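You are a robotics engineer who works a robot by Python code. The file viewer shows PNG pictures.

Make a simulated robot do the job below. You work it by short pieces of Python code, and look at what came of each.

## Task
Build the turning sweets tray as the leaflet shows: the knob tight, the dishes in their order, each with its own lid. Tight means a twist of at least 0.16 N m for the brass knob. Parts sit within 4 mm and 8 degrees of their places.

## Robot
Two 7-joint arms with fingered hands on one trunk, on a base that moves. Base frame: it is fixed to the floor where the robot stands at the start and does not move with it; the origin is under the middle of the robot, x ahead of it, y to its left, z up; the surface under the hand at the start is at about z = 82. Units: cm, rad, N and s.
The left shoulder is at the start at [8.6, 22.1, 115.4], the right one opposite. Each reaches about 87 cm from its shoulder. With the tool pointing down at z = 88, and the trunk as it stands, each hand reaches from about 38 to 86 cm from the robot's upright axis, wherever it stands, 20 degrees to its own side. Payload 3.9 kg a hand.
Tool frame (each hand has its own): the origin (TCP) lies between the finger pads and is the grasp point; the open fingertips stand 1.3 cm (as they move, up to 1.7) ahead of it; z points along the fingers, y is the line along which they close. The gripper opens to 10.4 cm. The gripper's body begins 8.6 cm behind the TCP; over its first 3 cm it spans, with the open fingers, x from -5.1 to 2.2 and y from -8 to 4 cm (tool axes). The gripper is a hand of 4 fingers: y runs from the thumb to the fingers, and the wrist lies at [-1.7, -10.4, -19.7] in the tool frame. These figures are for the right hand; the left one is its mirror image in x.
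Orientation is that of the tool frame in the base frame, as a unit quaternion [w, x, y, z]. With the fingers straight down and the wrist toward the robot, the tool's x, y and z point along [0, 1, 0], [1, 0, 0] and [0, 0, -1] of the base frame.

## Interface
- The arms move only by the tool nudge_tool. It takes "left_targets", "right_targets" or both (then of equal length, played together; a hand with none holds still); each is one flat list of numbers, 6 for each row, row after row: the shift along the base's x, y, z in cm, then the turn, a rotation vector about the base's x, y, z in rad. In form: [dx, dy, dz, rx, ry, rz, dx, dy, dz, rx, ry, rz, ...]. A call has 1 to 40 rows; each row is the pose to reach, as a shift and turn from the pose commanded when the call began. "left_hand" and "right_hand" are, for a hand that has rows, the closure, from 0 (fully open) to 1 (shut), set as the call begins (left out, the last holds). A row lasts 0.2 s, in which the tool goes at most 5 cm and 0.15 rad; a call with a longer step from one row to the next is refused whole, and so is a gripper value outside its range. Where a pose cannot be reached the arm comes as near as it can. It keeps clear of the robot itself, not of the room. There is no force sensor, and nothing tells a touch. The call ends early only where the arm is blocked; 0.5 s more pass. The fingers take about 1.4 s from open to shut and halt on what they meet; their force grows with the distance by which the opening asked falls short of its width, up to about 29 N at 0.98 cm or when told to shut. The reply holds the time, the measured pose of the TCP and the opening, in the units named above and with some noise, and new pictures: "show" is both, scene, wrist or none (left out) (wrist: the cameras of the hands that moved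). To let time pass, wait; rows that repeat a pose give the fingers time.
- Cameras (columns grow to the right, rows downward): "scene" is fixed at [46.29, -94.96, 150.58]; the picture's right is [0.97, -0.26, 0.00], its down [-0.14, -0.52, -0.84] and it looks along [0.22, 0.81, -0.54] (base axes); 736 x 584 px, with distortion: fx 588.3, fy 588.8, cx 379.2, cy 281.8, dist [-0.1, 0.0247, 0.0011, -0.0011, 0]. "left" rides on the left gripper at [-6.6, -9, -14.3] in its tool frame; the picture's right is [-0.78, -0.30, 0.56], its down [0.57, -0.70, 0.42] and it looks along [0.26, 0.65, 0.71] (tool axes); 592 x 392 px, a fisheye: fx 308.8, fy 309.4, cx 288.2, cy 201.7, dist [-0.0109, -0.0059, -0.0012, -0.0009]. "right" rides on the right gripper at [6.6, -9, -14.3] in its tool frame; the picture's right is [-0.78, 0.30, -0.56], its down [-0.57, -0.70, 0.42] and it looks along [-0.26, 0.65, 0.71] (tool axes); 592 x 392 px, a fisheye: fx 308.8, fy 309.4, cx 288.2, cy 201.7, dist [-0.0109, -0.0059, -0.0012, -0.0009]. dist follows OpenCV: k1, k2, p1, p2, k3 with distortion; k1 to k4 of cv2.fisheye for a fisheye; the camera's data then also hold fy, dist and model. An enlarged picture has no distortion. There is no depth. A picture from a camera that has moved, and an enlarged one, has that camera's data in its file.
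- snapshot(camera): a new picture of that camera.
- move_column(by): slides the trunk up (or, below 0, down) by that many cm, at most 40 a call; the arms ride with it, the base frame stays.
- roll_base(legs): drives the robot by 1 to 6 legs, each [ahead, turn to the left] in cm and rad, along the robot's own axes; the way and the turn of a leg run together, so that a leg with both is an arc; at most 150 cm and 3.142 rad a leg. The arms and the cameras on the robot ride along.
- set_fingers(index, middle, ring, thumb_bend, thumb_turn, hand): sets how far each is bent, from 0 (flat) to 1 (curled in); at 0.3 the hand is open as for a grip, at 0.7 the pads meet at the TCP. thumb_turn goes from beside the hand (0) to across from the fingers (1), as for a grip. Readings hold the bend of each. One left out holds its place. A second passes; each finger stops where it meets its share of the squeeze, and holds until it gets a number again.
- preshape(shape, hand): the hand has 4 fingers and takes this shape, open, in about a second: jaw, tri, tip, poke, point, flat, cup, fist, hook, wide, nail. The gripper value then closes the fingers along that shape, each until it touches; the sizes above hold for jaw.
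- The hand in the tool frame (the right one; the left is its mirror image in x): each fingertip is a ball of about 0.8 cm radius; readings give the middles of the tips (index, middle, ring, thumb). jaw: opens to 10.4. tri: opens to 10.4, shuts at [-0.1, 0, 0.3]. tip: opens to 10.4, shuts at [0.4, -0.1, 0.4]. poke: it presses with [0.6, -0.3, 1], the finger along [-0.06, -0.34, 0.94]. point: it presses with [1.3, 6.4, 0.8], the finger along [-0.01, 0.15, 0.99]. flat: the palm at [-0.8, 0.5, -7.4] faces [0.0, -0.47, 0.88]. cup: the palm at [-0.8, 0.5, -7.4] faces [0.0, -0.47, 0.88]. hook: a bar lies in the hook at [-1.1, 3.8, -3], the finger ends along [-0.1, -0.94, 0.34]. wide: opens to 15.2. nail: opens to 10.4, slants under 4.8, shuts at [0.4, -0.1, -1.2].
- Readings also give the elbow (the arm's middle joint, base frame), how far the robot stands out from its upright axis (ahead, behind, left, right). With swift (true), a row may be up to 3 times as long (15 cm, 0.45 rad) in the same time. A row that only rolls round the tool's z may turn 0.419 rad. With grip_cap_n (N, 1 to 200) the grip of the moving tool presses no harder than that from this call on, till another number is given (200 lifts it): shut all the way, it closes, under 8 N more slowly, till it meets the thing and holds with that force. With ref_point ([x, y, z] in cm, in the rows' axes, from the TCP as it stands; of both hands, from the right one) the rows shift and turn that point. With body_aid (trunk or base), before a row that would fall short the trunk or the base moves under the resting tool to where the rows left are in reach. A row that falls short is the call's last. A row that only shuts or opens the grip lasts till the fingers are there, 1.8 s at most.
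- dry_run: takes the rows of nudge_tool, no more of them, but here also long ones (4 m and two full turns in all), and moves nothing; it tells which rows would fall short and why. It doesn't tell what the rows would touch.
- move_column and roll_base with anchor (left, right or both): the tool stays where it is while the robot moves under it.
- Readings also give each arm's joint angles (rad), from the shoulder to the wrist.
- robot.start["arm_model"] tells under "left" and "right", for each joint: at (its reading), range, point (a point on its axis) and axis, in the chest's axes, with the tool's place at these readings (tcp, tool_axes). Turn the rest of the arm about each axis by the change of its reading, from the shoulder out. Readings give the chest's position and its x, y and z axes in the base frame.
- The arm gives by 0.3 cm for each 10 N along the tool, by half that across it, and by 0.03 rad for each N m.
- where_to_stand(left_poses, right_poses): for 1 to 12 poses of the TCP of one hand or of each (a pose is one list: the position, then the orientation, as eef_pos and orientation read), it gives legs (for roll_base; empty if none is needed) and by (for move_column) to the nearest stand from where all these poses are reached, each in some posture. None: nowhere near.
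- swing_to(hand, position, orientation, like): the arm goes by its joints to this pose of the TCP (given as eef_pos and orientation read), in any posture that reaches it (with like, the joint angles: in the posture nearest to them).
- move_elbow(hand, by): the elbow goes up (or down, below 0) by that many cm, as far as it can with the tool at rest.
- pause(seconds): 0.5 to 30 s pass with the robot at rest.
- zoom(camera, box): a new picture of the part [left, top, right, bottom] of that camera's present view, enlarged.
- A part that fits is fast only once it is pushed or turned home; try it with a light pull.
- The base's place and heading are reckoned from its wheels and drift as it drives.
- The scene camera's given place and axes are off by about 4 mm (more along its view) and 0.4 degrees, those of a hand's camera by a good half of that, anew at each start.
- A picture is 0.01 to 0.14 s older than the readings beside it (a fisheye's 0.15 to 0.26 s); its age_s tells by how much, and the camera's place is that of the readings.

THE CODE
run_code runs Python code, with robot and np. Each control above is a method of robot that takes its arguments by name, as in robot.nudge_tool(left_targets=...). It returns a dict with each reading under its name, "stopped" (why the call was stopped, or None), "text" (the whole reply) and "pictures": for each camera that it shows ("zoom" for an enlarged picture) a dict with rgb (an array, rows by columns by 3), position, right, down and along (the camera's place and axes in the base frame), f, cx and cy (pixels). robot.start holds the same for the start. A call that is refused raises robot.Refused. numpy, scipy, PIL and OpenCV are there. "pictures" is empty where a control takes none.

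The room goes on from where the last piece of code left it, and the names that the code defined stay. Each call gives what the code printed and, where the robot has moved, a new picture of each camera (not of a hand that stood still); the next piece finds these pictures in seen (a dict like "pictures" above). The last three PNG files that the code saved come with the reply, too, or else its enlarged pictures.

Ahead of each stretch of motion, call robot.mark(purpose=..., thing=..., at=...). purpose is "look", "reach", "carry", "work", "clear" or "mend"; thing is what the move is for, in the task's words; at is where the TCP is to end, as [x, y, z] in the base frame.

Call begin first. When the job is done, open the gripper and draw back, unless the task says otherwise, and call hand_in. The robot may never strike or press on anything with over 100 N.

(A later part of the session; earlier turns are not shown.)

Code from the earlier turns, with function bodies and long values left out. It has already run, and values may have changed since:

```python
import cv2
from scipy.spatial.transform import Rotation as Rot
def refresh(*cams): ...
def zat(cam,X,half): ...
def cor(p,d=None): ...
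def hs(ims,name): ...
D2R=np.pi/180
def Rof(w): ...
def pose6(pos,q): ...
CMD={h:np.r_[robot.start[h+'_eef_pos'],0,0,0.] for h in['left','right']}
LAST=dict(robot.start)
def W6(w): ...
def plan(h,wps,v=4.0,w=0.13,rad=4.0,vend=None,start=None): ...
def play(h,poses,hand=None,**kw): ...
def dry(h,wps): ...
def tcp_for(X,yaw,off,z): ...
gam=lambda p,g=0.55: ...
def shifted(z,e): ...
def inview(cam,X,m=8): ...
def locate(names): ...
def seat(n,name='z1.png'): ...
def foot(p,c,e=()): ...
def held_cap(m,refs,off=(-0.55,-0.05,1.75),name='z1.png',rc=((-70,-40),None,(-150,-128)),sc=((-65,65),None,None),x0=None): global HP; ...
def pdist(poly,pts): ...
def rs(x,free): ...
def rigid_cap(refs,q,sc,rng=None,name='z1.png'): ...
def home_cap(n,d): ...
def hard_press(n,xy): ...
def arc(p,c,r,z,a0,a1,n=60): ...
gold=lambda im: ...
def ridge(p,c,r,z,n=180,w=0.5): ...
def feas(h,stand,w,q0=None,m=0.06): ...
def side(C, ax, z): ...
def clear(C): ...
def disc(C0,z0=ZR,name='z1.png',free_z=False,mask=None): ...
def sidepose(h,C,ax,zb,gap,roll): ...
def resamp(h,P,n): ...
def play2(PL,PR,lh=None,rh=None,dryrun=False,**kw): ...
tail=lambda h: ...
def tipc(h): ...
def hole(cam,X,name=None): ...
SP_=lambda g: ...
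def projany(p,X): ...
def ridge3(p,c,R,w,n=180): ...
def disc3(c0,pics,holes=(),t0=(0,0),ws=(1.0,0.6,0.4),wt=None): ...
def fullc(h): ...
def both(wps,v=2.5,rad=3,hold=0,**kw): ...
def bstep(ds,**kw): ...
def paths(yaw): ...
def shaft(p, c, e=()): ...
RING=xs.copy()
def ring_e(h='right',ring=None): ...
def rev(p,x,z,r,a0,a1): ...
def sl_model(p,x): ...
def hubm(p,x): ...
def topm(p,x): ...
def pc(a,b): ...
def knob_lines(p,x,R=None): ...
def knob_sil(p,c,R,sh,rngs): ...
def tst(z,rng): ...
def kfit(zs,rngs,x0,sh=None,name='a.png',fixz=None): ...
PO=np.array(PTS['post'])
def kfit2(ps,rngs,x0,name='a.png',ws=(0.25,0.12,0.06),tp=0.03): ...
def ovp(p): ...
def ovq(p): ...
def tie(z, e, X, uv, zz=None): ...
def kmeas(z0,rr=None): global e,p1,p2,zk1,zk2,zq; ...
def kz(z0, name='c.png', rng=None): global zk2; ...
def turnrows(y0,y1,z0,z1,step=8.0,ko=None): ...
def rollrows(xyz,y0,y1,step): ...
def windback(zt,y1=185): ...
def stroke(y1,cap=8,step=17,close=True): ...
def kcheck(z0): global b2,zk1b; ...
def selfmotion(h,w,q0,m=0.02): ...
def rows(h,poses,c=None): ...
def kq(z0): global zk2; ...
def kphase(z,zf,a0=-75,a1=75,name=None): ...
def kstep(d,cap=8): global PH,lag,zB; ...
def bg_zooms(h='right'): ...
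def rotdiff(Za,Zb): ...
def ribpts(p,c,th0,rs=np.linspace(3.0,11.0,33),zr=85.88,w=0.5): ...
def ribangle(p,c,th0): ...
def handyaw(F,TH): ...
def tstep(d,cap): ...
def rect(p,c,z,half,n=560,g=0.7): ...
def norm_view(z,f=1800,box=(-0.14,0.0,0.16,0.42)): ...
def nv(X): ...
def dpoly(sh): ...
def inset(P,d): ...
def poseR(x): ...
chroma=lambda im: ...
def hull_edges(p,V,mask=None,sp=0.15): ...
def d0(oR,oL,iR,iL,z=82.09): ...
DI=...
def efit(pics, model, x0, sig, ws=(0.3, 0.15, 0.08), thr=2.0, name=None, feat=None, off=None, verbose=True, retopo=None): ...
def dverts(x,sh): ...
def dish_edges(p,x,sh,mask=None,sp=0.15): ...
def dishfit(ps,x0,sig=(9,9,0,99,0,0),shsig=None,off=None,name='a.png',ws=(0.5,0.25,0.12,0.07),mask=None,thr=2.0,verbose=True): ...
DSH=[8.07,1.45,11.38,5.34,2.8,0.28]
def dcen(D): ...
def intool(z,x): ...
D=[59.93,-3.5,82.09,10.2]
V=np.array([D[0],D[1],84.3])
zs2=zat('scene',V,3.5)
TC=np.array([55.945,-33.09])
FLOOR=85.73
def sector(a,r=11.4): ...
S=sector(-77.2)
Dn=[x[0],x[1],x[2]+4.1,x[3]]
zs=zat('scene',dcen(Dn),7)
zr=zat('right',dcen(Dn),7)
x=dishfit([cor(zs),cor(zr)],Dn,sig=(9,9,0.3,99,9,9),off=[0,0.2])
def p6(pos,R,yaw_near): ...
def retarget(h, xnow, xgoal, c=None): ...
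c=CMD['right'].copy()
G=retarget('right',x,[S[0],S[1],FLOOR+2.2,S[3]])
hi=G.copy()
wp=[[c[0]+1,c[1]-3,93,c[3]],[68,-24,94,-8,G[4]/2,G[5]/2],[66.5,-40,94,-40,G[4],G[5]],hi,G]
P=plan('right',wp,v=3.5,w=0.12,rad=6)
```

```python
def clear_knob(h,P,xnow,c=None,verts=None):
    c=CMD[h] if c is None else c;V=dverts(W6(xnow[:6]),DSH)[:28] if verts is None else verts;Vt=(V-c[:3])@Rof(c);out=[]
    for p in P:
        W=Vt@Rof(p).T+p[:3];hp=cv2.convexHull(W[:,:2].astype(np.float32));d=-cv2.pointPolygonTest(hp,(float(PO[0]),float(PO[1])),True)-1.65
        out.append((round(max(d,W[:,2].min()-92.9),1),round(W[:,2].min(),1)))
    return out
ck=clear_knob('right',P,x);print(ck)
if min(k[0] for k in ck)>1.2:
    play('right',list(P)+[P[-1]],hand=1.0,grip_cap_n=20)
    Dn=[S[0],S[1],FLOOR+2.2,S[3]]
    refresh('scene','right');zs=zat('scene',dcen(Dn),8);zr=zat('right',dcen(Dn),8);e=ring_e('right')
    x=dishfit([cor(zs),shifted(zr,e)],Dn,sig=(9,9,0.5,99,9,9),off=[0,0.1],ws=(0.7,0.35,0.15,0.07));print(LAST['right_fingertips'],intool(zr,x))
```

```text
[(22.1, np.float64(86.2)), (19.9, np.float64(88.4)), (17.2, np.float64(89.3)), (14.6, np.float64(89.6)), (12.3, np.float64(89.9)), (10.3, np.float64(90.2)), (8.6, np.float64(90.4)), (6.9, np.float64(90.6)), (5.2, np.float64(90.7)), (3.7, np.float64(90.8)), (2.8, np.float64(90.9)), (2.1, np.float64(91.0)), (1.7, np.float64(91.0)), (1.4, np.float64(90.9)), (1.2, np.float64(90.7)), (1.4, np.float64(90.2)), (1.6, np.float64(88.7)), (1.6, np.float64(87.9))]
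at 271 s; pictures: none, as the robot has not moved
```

```python
hi=G.copy();hi[2]=93.0;hi[:2]+=0.6*np.array([np.cos(S[3]*D2R),np.sin(S[3]*D2R)])
wp=[[c[0]+1,c[1]-3,93,c[3]],[69,-24,93.5,-5,G[4]/2,G[5]/2],[68,-42,93.5,-35,G[4],G[5]],hi,G]
P=plan('right',wp,v=3.5,w=0.12,rad=6);ck=clear_knob('right',P,x);print(min(k[0] for k in ck));dry('right',wp)
def dmeas(Dn,h='right',ws=(0.7,0.35,0.15,0.07),mask=None,ring=True):
    global zs,zr,e
    refresh('scene',h);zs=zat('scene',dcen(Dn),8);zr=zat(h,dcen(Dn),8);e=ring_e(h) if ring else np.zeros(6)
    x=dishfit([cor(zs),shifted(zr,e)],Dn,sig=(9,9,0.5,99,9,9),off=[0,0.1],ws=ws,mask=mask);print(LAST[h+'_fingertips'],intool(zr,x));return x
if min(k[0] for k in ck)>1.5:
    play('right',list(P)+[P[-1]],hand=1.0,grip_cap_n=20)
    x=dmeas([S[0],S[1],FLOOR+2.2,S[3]])
```

```text
1.6
[ 58.43  -44.232  90.85  -66.923   7.303   1.271] every row is in reach
right t 275.5 cmd [ 58.43 -44.23  90.85 -66.92   7.3    1.27] err [-0.12  0.06  0.02 -0.07 -0.04 -0.14] w 0.03 stop None
   ["right joints allow a turn about the tool's z of: [1.745, -1.047]"]
ring e [ 0.022 -0.049 -0.244 -0.    -0.     0.   ] 49 0.004
fit [ 58.121 -44.354  88.174 -78.433  -0.091   0.504   8.07    1.45   11.38    5.34    2.8     0.28 ] n [144, 194] med 0.011 off [[-0.05, -0.01]]
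[[0.69, 0.76, 0.32], [-1.06, 0.32, 0.36], [-3.0, -0.47, -6.36], [0.08, -0.77, 0.25]] (array([-0.288,  0.092, -0.034]), array([-11.34,  -6.83,  -0.28]))
at 276 s; pictures: scene, right, a.png
```

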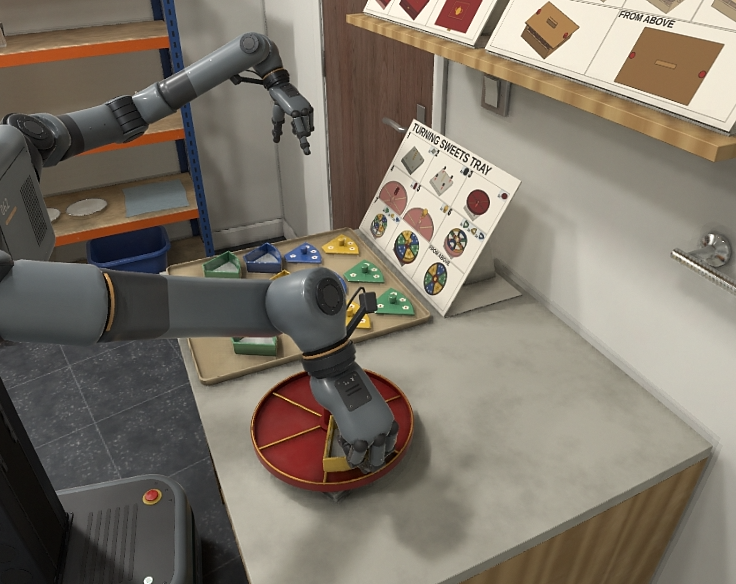

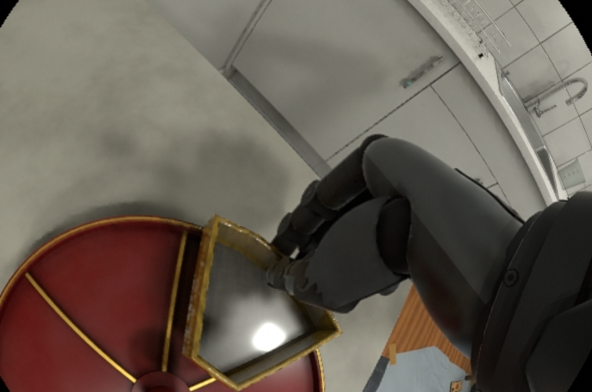

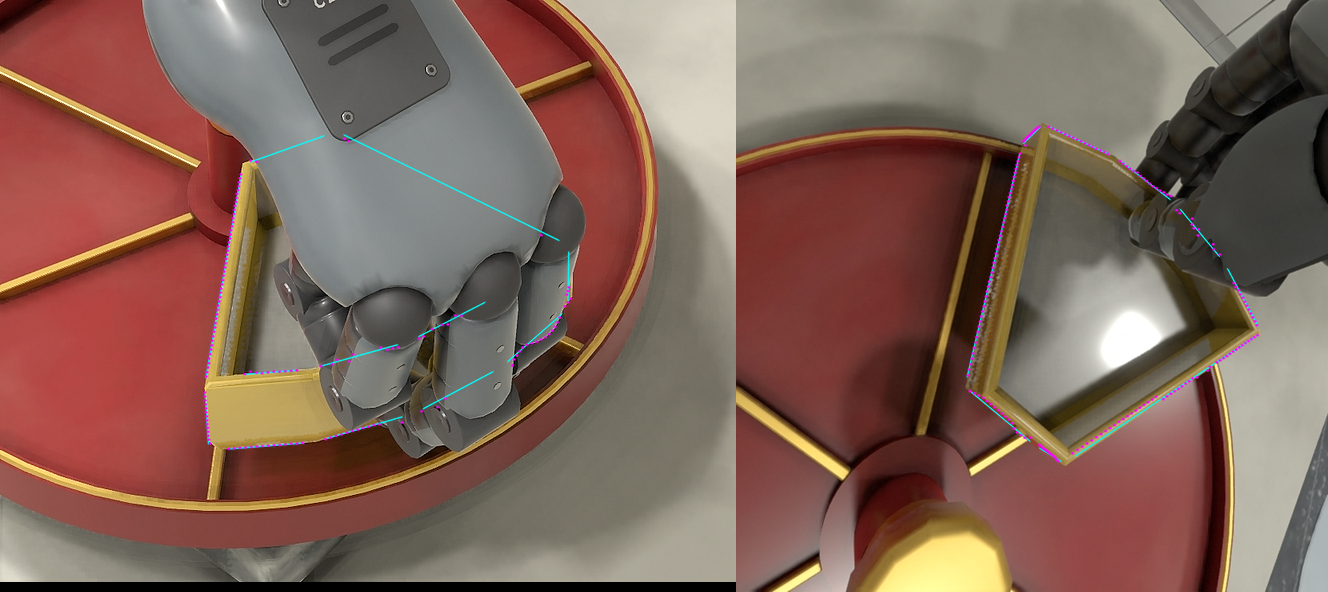

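```python
G=retarget('right',x,[S[0],S[1],FLOOR+1.1,S[3]]);print(G.round(2))
P=plan('right',[G],v=0.8);play('right',list(P)+[P[-1]])
x=dmeas([S[0],S[1],FLOOR+1.1,S[3]],ws=(0.35,0.15,0.07));print((x[:4]-S).round(2))
```

```text
[ 58.77 -44.06  89.51 -65.68   6.79   1.26]
right t 276.8 cmd [ 58.77 -44.06  89.51 -65.68   6.79   1.26] err [ 0.05  0.01 -0.06 -0.14  0.21  0.  ] w 0.03 stop None
   ["right joints allow a turn about the tool's z of: [1.745, -1.047]"]
ring e [ 0.048 -0.082 -0.219 -0.    -0.     0.   ] 46 0.003
fit [ 58.418 -44.31   86.859 -76.746  -0.046   0.58    8.07    1.45   11.38    5.34    2.8     0.28 ] n [125, 199] med 0.009 off [[-0.1, -0.2]]
[[0.62, 0.59, 0.31], [-1.16, 0.3, 0.28], [-3.0, -0.47, -6.36], [0.08, -0.77, 0.25]] (array([-0.436, -0.007, -0.049]), array([-10.98,  -6.37,  -0.  ]))
[-0.05 -0.1   1.13  0.45]
at 277 s; pictures: scene, right, a.png
```

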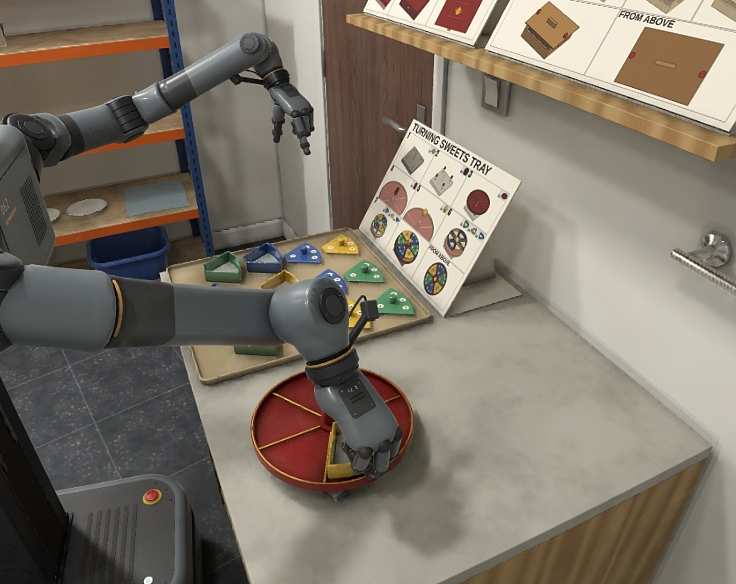

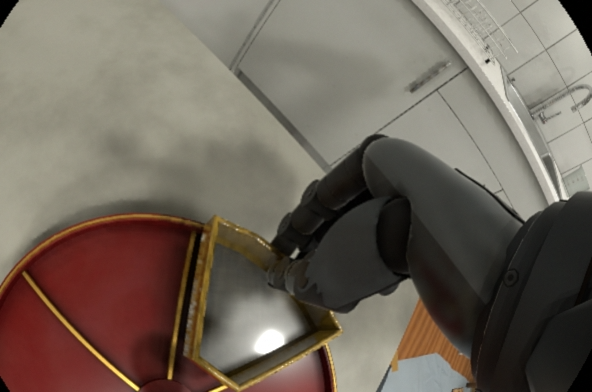

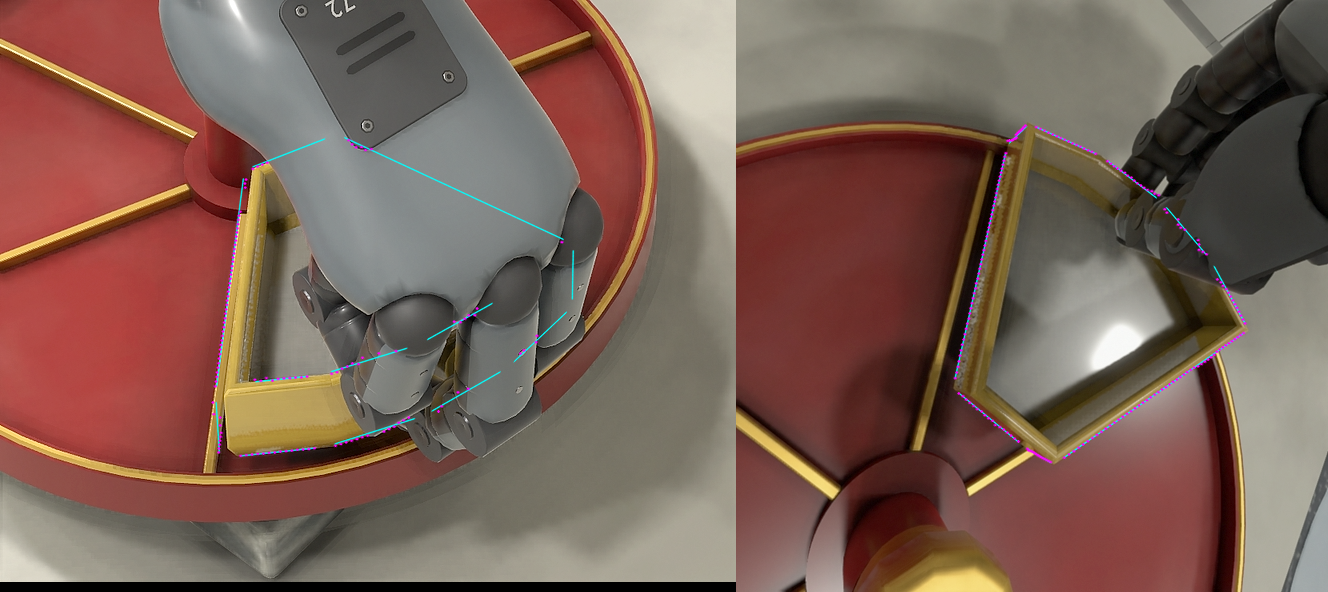

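```python
c=CMD['right'].copy();G=c.copy();G[:3]+=[-0.06,0.06,-1.17];G[3]-=0.3
P=plan('right',[G],v=0.6);play('right',list(P)+[P[-1]])
refresh('scene','right');zs=zat('scene',dcen(S),8);zr=zat('right',dcen(S),8);e=ring_e('right')
x=dishfit([shifted(zr,e)],S,sig=(9,9,0.1,99,3,3),ws=(0.2,0.12,0.07),name=None);print((x[:4]-S).round(2),intool(zr,x))
hs([gam(zs,0.8),gam(zr,0.8)],'a.png')
```

```text
right t 277.9 cmd [ 58.71 -44.    88.34 -65.98   6.79   1.26] err [ 0.05  0.05 -0.06  0.16  0.21  0.  ] w 0.03 stop None
   ["right joints allow a turn about the tool's z of: [1.745, -1.047]"]
ring e [ 0.03  -0.077 -0.252 -0.     0.     0.   ] 50 0.006
fit [ 58.551 -44.121  85.783 -76.673   0.131   0.858   8.07    1.45   11.38    5.34    2.8     0.28 ] n [197] med 0.006 off []
[0.08 0.09 0.05 0.53] (array([-0.268,  0.078, -0.063]), array([-10.83,  -6.12,  -0.27]))
at 278 s; pictures: scene, right, a.png
```

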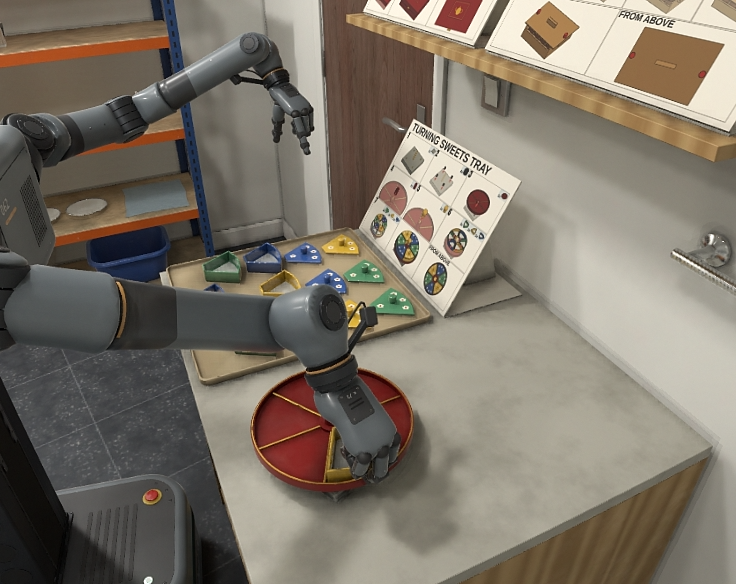

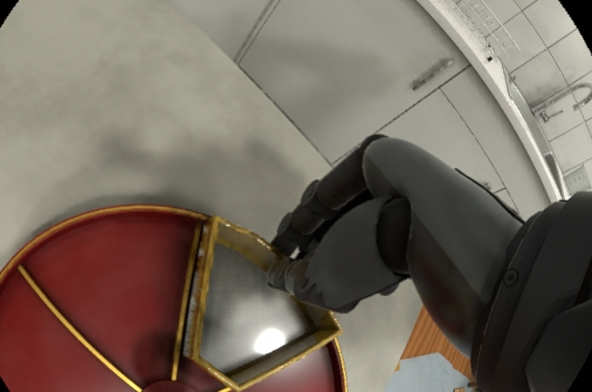

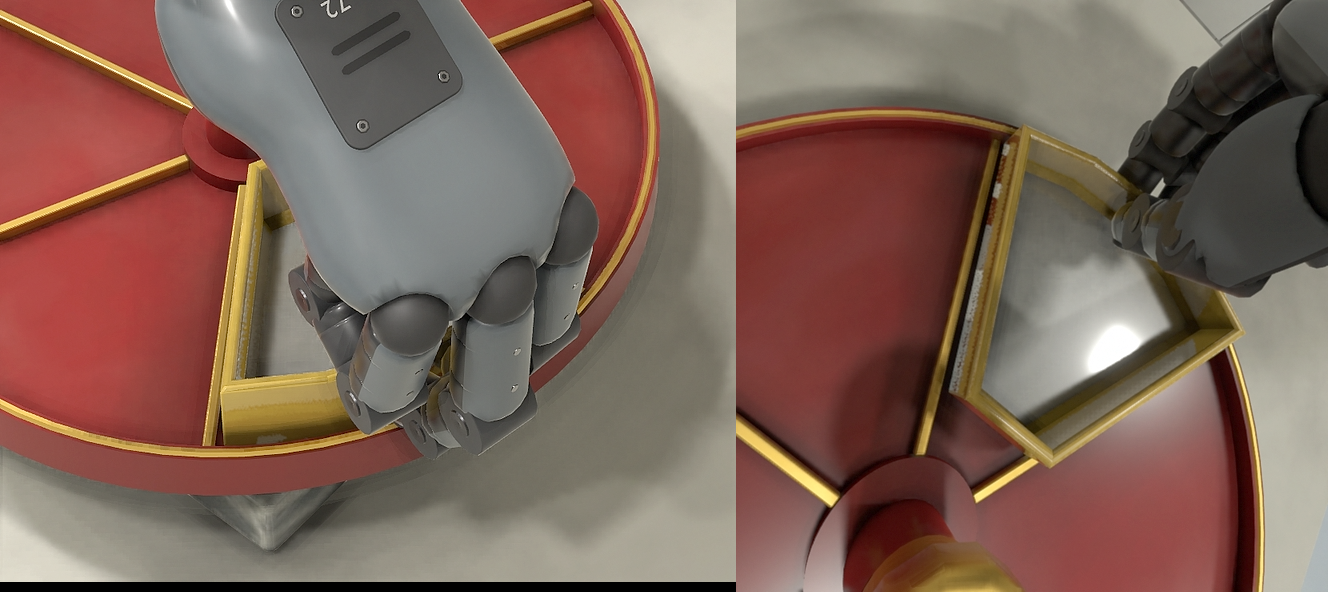

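```python
refresh('left');lB1=zat('left',dcen(DI['B1']),7);xb=dishfit([cor(lB1)],[41.7,7.7,82.09,8],name='b.png',ws=(0.8,0.4,0.2,0.08))
xg=dishfit([cor(zat('left',dcen(DI['G1']),7))],DI['G1'],name=None);print('left bias',(xg[:4]-DI['G1']).round(2))
D=list(xb[:4]-(xg[:4]-DI['G1'])*[1,1,0,0]);DI['B1']=D;print(np.round(D,2))
DO=(-0.25,0.1)
def pickpose(D,z,dy=10,tx=2):
    t=tcp_for(D,D[3]+dy,DO,z);return t+[tx,0]
c=CMD['right'].copy();t=pickpose(D,88.0)
wp=[[c[0],c[1],96.5,c[3],2,0],[54,-15,96.5,-15,2,0],[t[0]+1,t[1]-1,92,t[3],2,0],t]
dry('right',wp);dry('right',wp+[pickpose(D,84.8)])
```

```text
fit [42.148  7.32  82.09   8.028  0.     0.     8.07   1.45  11.38   5.34   2.8    0.28 ] n [266] med 0.037 off []
fit [50.315 -6.09  82.09   9.955  0.     0.     8.07   1.45  11.38   5.34   2.8    0.28 ] n [264] med 0.024 off []
left bias [ 0.04 -0.57  0.   -0.04]
[42.11  7.89 82.09  8.03]
[np.float64(41.93824425748358), np.float64(8.096077314503942), 88.0, np.float64(18.027660919974913), 2, 0] every row is in reach
[np.float64(41.93824425748358), np.float64(8.096077314503942), 84.8, np.float64(18.027660919974913), 2, 0] every row is in reach
at 278 s; pictures: scene, b.png
```

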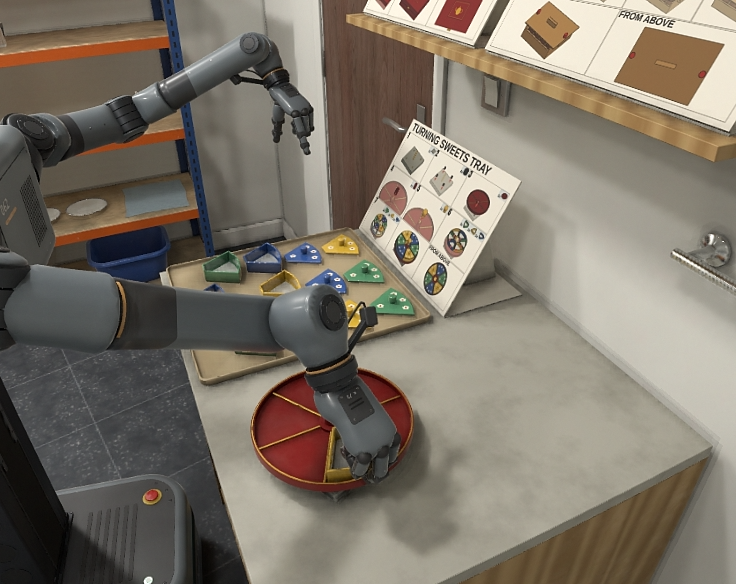

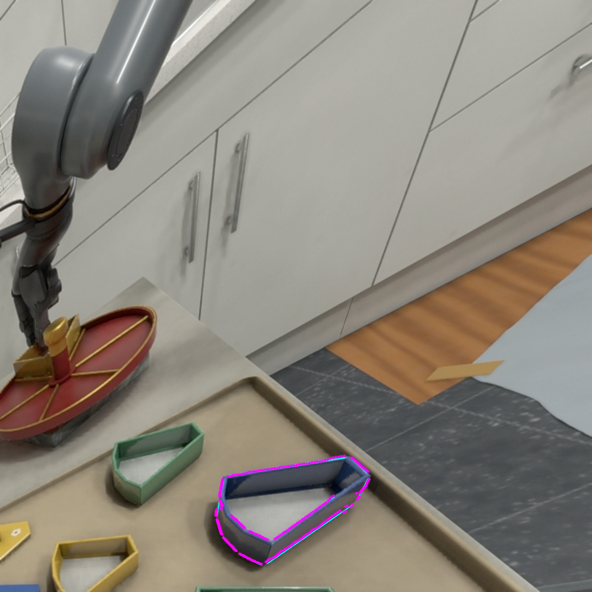

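```python
robot.mark(purpose='clear',thing='yellow dish',at=[c[0],c[1],96.5])
play('right',[c],hand=0.78)
robot.mark(purpose='reach',thing='blue dish',at=[t[0],t[1],84.8])
wp=[[c[0],c[1],91,c[3],c[4],c[5]]]+wp
P=plan('right',wp,v=4.2,w=0.14,rad=4);print(len(P),P[:5].round(1));play('right',list(P)+[P[-1]])
refresh('scene','right')
zs=zat('scene',dcen(S),8);x1=dishfit([cor(zs)],S,sig=(9,9,0,99,0,0),ws=(0.2,0.12,0.07),name='b.png');print((x1[:4]-S).round(2))
ztt=zat('scene',[55.9,-33.16,86],13);print(ribangle(cor(ztt),RING[:2],12.8))
zr=zat('right',dcen(D),7);zs=zat('scene',dcen(D),7)
x=dishfit([cor(zs),cor(zr)],D,off=[0,0.3]);print(LAST['right_elbow'])
```

```text
right t 279.5 cmd [ 58.71 -44.    88.34 -65.98   6.79   1.26] err [ 0.06  0.09 -0.12  0.16  0.21  0.  ] w 2.33 stop None
   ["right joints allow a turn about the tool's z of: [1.745, -1.047]"]
18 [[ 58.7 -44.   90.  -66.    6.8   1.3]
 [ 58.7 -44.   94.  -66.    4.2   0.6]
 [ 58.3 -41.3  96.4 -61.3   2.1   0. ]
 [ 57.6 -37.4  96.5 -54.3   2.    0. ]
 [ 57.  -33.4  96.5 -47.4   2.    0. ]]
right t 283.7 cmd [41.94  8.1  88.   18.03  2.    0.  ] err [ 0.07  0.    0.16 -0.12 -0.07 -0.27] w 2.33 stop None
   ["right joints allow a turn about the tool's z of: [1.396, -2.618]"]
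fit [ 58.562 -44.06   85.73  -76.904   0.      0.      8.07    1.45   11.38    5.34    2.8     0.28 ] n [230] med 0.017 off []
[0.09 0.15 0.   0.3 ]
(array([ 55.992, -32.994,  12.988]), 127, np.float64(0.015475253387304377))
fit [42.181  7.887 82.09   8.302  0.     0.     8.07   1.45  11.38   5.34   2.8    0.28 ] n [223, 200] med 0.016 off [[0.24, -0.03]]
[36.58, -28.26, 122.56]
at 284 s; pictures: scene, right, b.png, a.png
```

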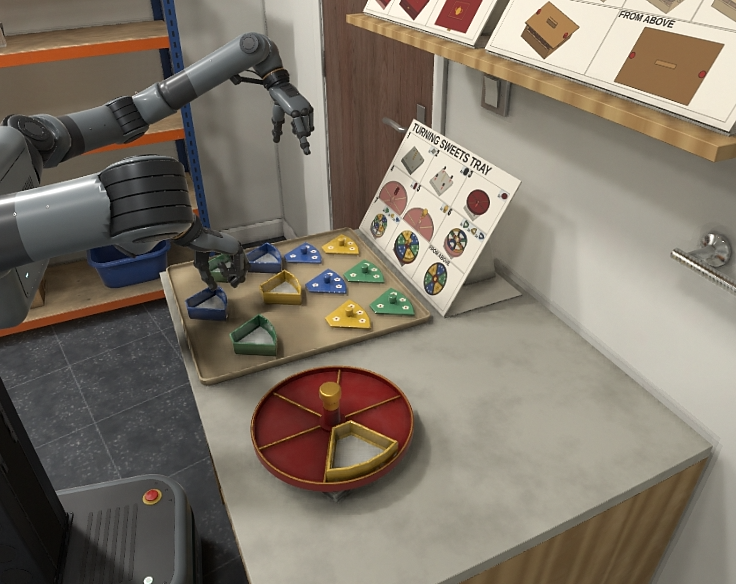

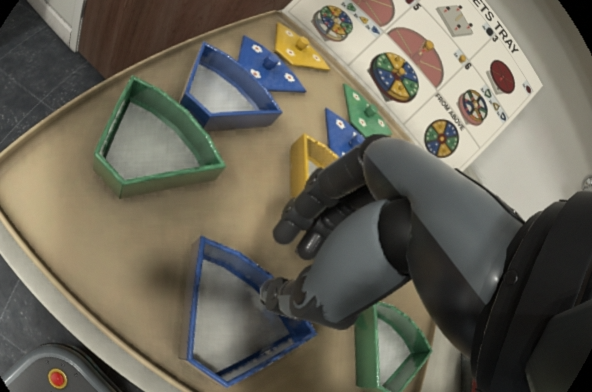

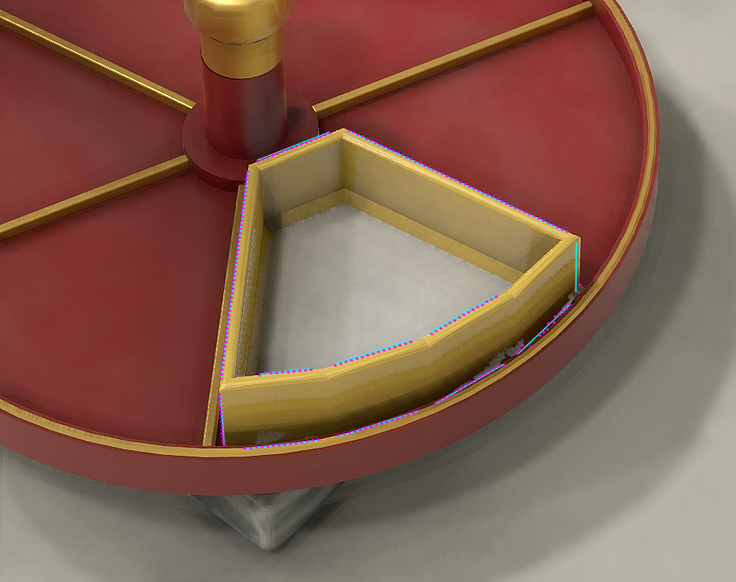

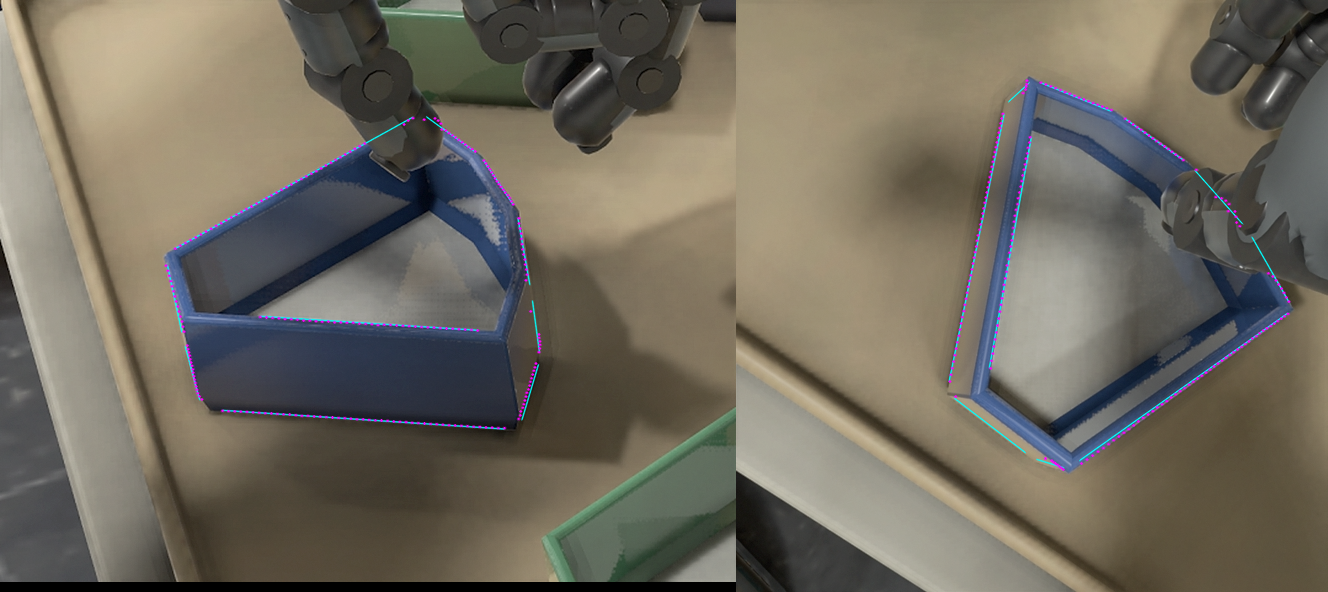

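```python
FLOOR=85.79
def dpick(D,z=84.8,lift=4.2,h='right',cap=20,**kw):
    t=pickpose(D,z,**kw);P=plan(h,[t],v=1.6);play(h,list(P))
    play(h,[t],hand=1.0,grip_cap_n=cap)
    t2=list(t);t2[2]+=lift;return t2
D=list(x[:4]);t2=dpick(D);S=sector(-137.2)
robot.mark(purpose='carry',thing='blue dish',at=[S[0],S[1],88.5])
P=plan('right',[t2],v=2);play('right',list(P)+[P[-1]])
x=dmeas([D[0],D[1],82.09+4.2,D[3],0,-4],ring=False)
```

```text
right t 284.9 cmd [42.01  8.09 84.8  18.3   2.    0.  ] err [ 0.12  0.01  0.07 -0.07  0.06 -0.08] w 2.33 stop None
   ["right joints allow a turn about the tool's z of: [1.396, -2.793]"]
right t 286.4 cmd [42.01  8.09 84.8  18.3   2.    0.  ] err [ 0.14 -0.    0.06  0.09  0.09 -0.24] w 0.02 stop None
   ["right joints allow a turn about the tool's z of: [1.396, -2.793]"]
right t 287.8 cmd [42.01  8.09 89.   18.3   2.    0.  ] err [-0.11 -0.12  0.    0.09  0.09 -0.24] w 0.02 stop None
   ["right joints allow a turn about the tool's z of: [1.396, -1.047]"]
fit [42.21   7.681 86.462 11.527 -0.844 -0.564  8.07   1.45  11.38   5.34   2.8    0.28 ] n [201, 200] med 0.012 off [[0.14, -0.04]]
[[0.69, 0.63, 0.39], [-1.1, 0.48, 0.32], [-3.01, -0.52, -6.3], [-0.03, -0.8, 0.23]] (array([-0.366,  0.095, -0.128]), array([-6.74, -2.47,  0.49]))
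at 288 s; pictures: scene, right, a.png
```

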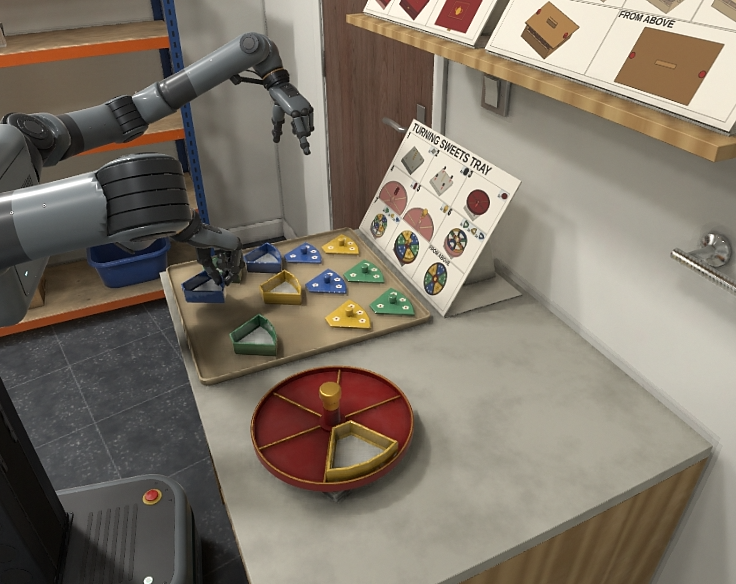

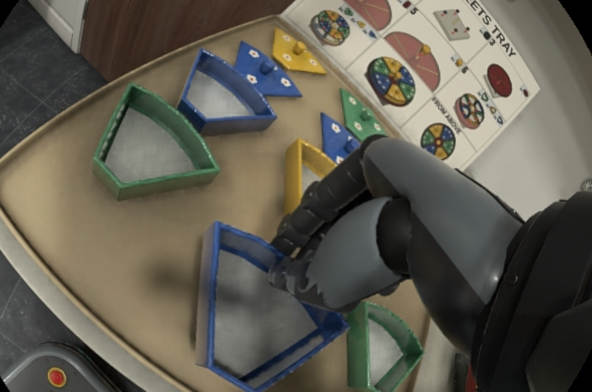

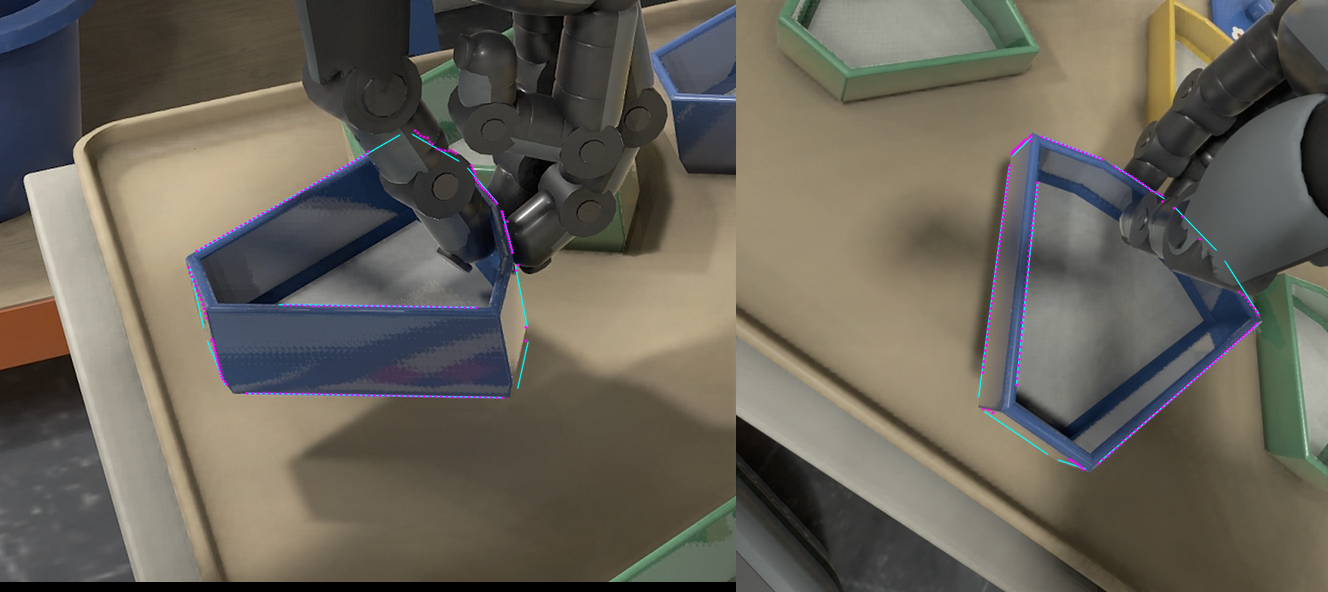

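```python
c=CMD['right'].copy();G=retarget('right',x,[S[0],S[1],FLOOR+3.3,S[3]]);Gd=retarget('right',x,[S[0],S[1],FLOOR,S[3]]);print(G.round(2))
hi=G.copy();hi[2]=93.5;hi[:2]+=0.7*np.array([np.cos(S[3]*D2R),np.sin(S[3]*D2R)])
wp=[[c[0]+1,c[1]-4,93,c[3]-12,2,0],[45,-18,93.5,-70,2,0],[44.5,-36,93.5,-118,G[4],G[5]],hi,G]
P=plan('right',wp,v=3.5,w=0.13,rad=6);ck=clear_knob('right',P,x);print(len(P),min(k[0] for k in ck));dry('right',wp+[Gd])
g2=Gd.copy();g2[3]-=4;dry('right',wp+[g2])
```

```text
[  47.92  -41.07   91.64 -130.41    2.46    0.91]
23 1.6
[  47.924  -41.072   88.335 -130.409    2.461    0.905] every row is in reach
[  47.924  -41.072   88.335 -134.409    2.461    0.905] every row is in reach
at 288 s; pictures: scene
```

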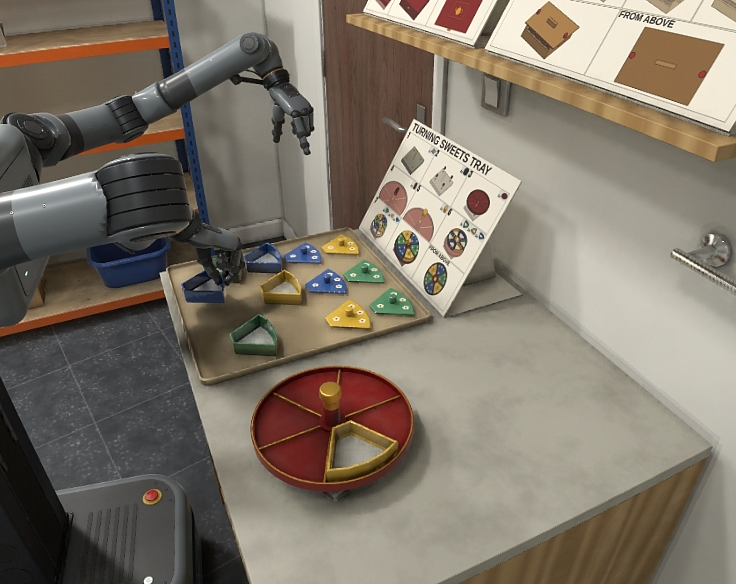

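```python
play('right',list(P)+[P[-1]])
x=dmeas([S[0],S[1],FLOOR+3.3,S[3]]);print((x[:4]-S).round(2),LAST['right_joint angles'])
xh=dishfit([shifted(zr,e)],x[:6],sig=(9,9,0,99,3,3),ws=(0.2,0.12,0.07),name=None);print((xh[:4]-S).round(2))
```

```text
right t 293.0 cmd [  47.92  -41.07   91.64 -130.41    2.46    0.91] err [-0.16 -0.3  -0.2   0.17  0.1  -0.26] w 0.02 stop None
   ["right joints allow a turn about the tool's z of: [0.0, -2.443]"]
ring e [ 0.077 -0.03  -0.235  0.001  0.    -0.   ] 38 0.038
fit [  47.461  -41.289   88.723 -135.655   -0.437   -0.609    8.07     1.45    11.38     5.34     2.8      0.28 ] n [170, 223] med 0.01 off [[0.02, 0.05]]
[[0.73, 0.58, 0.47], [-1.13, 0.61, 0.3], [-3.05, -0.4, -6.41], [0.05, -0.85, 0.3]] (array([-0.281,  0.147, -0.038]), array([-5.32, -3.1 ,  1.14]))
[-0.12 -0.45  2.93  1.55] [1.618, 1.487, -1.838, 1.963, 1.628, -1.747, 2.998]
fit [  47.438  -41.239   88.723 -135.705   -0.345   -1.046    8.07     1.45    11.38     5.34     2.8      0.28 ] n [223] med 0.01 off []
[-0.14 -0.4   2.93  1.49]
at 293 s; pictures: scene, right, a.png
```

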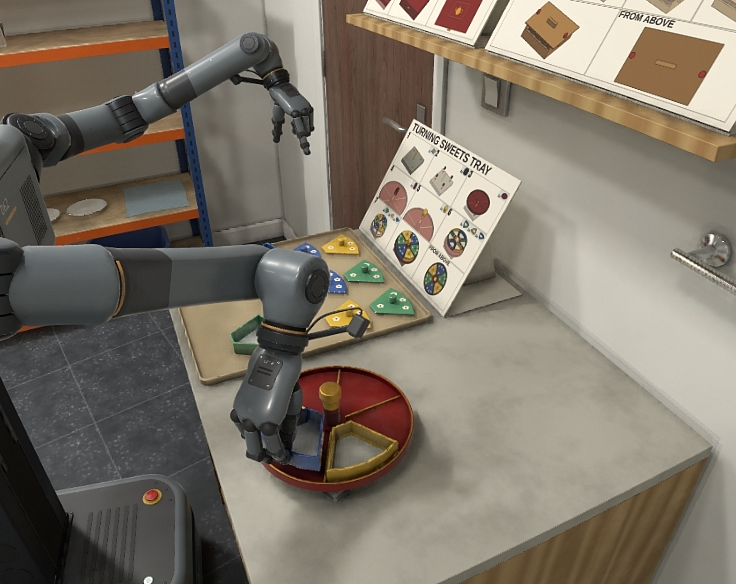

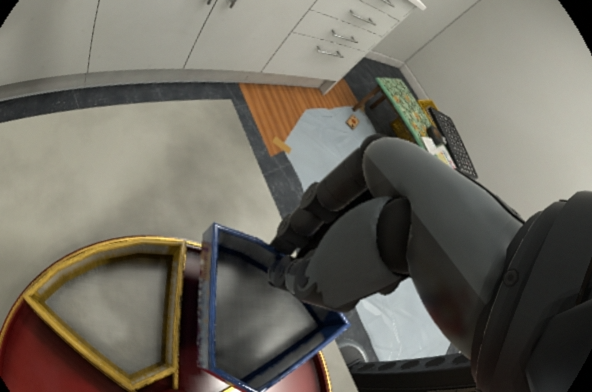

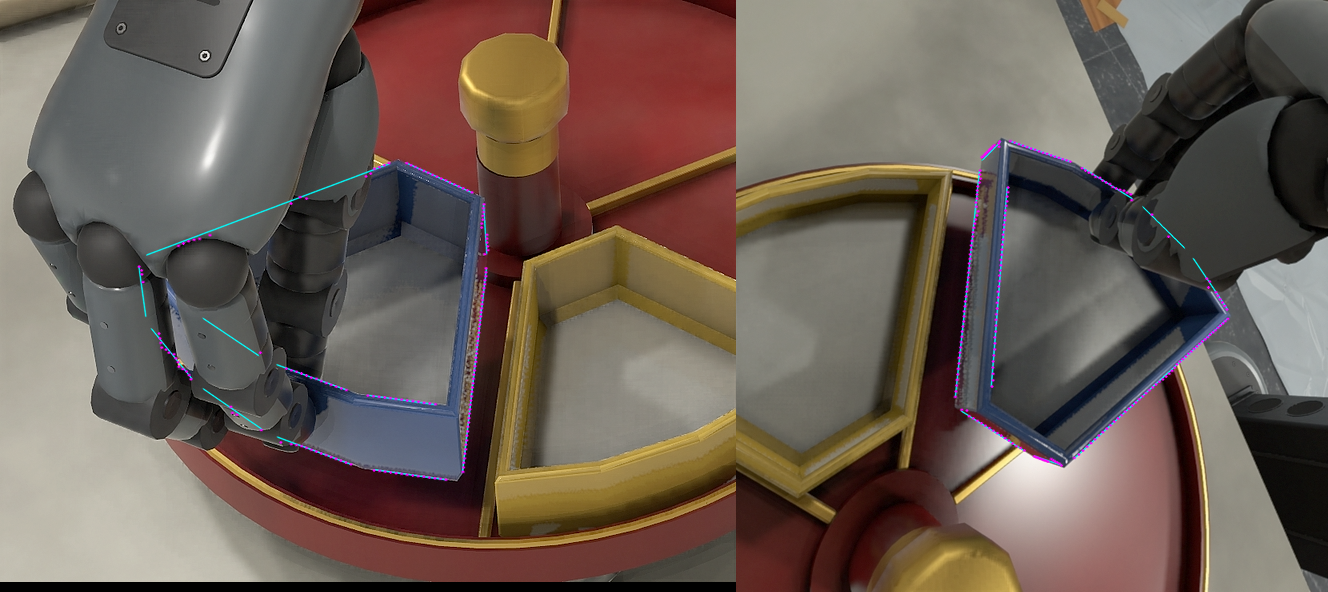

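```python
def lower(h,x,goal,v=0.8,hold=1,first=None):
    G=retarget(h,x,goal);c=CMD[h];m=G.copy();m[2]=c[2]-0.35*(c[2]-G[2])
    P=plan(h,[m,G],v=v,rad=0.5);tx=robot.dry_run(**{h+'_targets':rows(h,P)})['text'].split('\n')[0]
    if not tx.startswith('every'):print(tx);raise RuntimeError
    play(h,list(P)+[P[-1]]*hold)
lower('right',x,[S[0],S[1],FLOOR+1.15,S[3]])
x=dmeas([S[0],S[1],FLOOR+1.15,S[3]],ws=(0.35,0.15,0.07));print((x[:4]-S).round(2),LAST['right_joint angles'])
```

```text
right t 294.5 cmd [  48.01  -40.64   89.86 -131.95    3.03    1.4 ] err [ 0.27  0.02 -0.06  0.22  0.12  0.1 ] w 0.02 stop None
   ["right joints allow a turn about the tool's z of: [0.0, -2.443]"]
ring e [ 0.2   -0.038 -0.064  0.002  0.001 -0.   ] 45 0.031
fit [  47.804  -40.676   87.072 -136.885    0.438    0.51     8.07     1.45    11.38     5.34     2.8      0.28 ] n [186, 224] med 0.009 off [[0.04, -0.01]]
[[0.73, 0.58, 0.47], [-1.13, 0.61, 0.3], [-3.05, -0.4, -6.41], [0.0, -0.76, 0.17]] (array([-0.254,  0.015, -0.107]), array([-5.03, -2.86,  0.66]))
[0.22 0.16 1.28 0.31] [2.047, 1.293, -2.414, 1.925, 1.819, -1.461, 3.005]
at 295 s; pictures: scene, right, a.png
```

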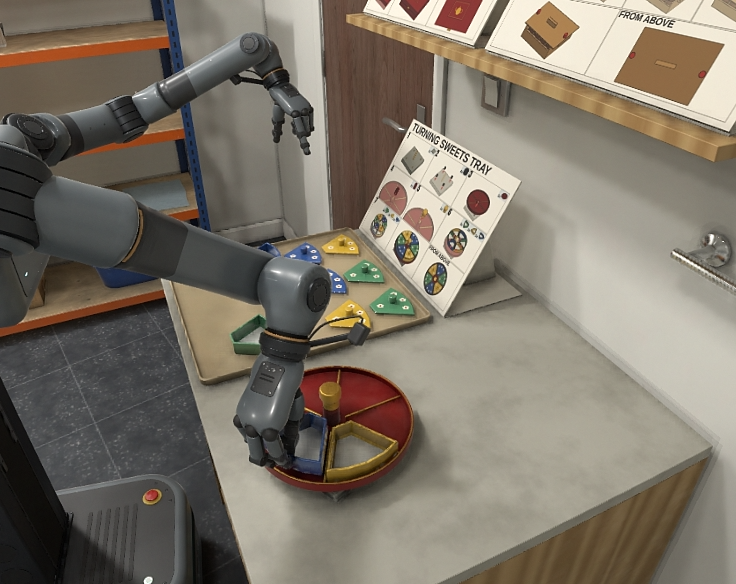

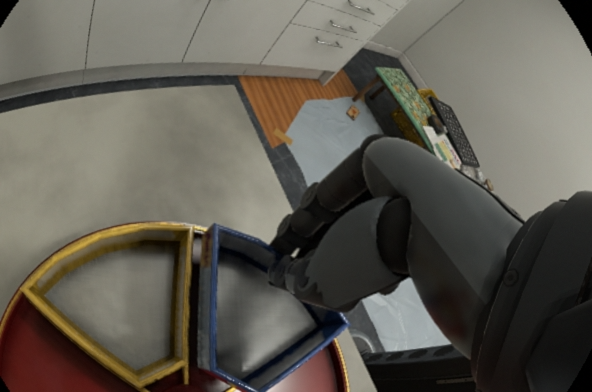

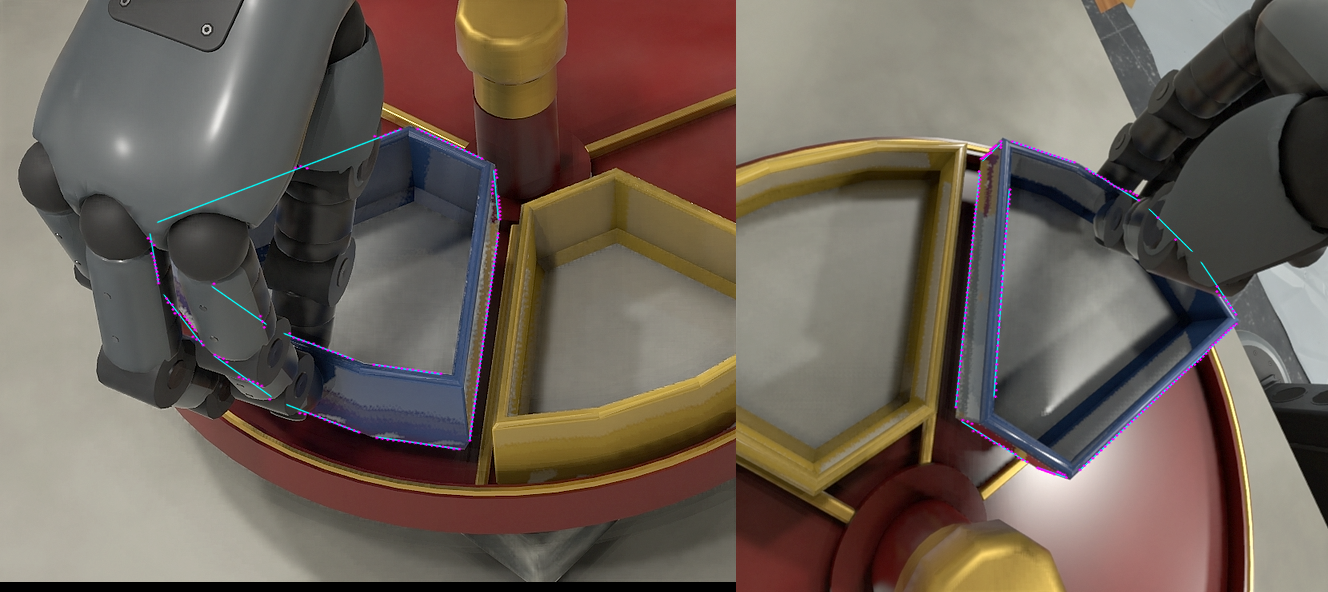

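```python
c=CMD['right'].copy();G=c.copy();G[:3]+=[-0.16,-0.12,-1.28];G[3]+=0.1
m=G.copy();m[2]=c[2]-0.4
P=plan('right',[m,G],v=0.6,rad=0.2);play('right',list(P)+[P[-1]])
x=dmeas(S,ws=(0.3,0.15,0.07));print((x[:4]-S).round(2),LAST['right_joint angles'])
```

```text
right t 295.8 cmd [  47.85  -40.76   88.58 -131.85    3.03    1.4 ] err [-0.23 -0.1  -0.04  0.12  0.19 -0.05] w 0.02 stop None
   ["right joints allow a turn about the tool's z of: [0.0, -2.443]"]
ring e [ 0.307 -0.131  0.084  0.     0.    -0.   ] 43 0.021
fit [  47.795  -41.133   85.781 -136.487    1.371    0.548    8.07     1.45    11.38     5.34     2.8      0.28 ] n [181, 218] med 0.024 off [[0.25, 0.15]]
[[0.73, 0.58, 0.47], [-1.13, 0.61, 0.3], [-3.05, -0.4, -6.41], [0.0, -0.76, 0.17]] (array([ 0.157,  0.117, -0.093]), array([-4.59, -2.89, -0.15]))
[ 0.21 -0.3  -0.01  0.71] [2.059, 1.251, -2.477, 1.923, 1.834, -1.396, 3.009]
at 296 s; pictures: scene, right, a.png
```

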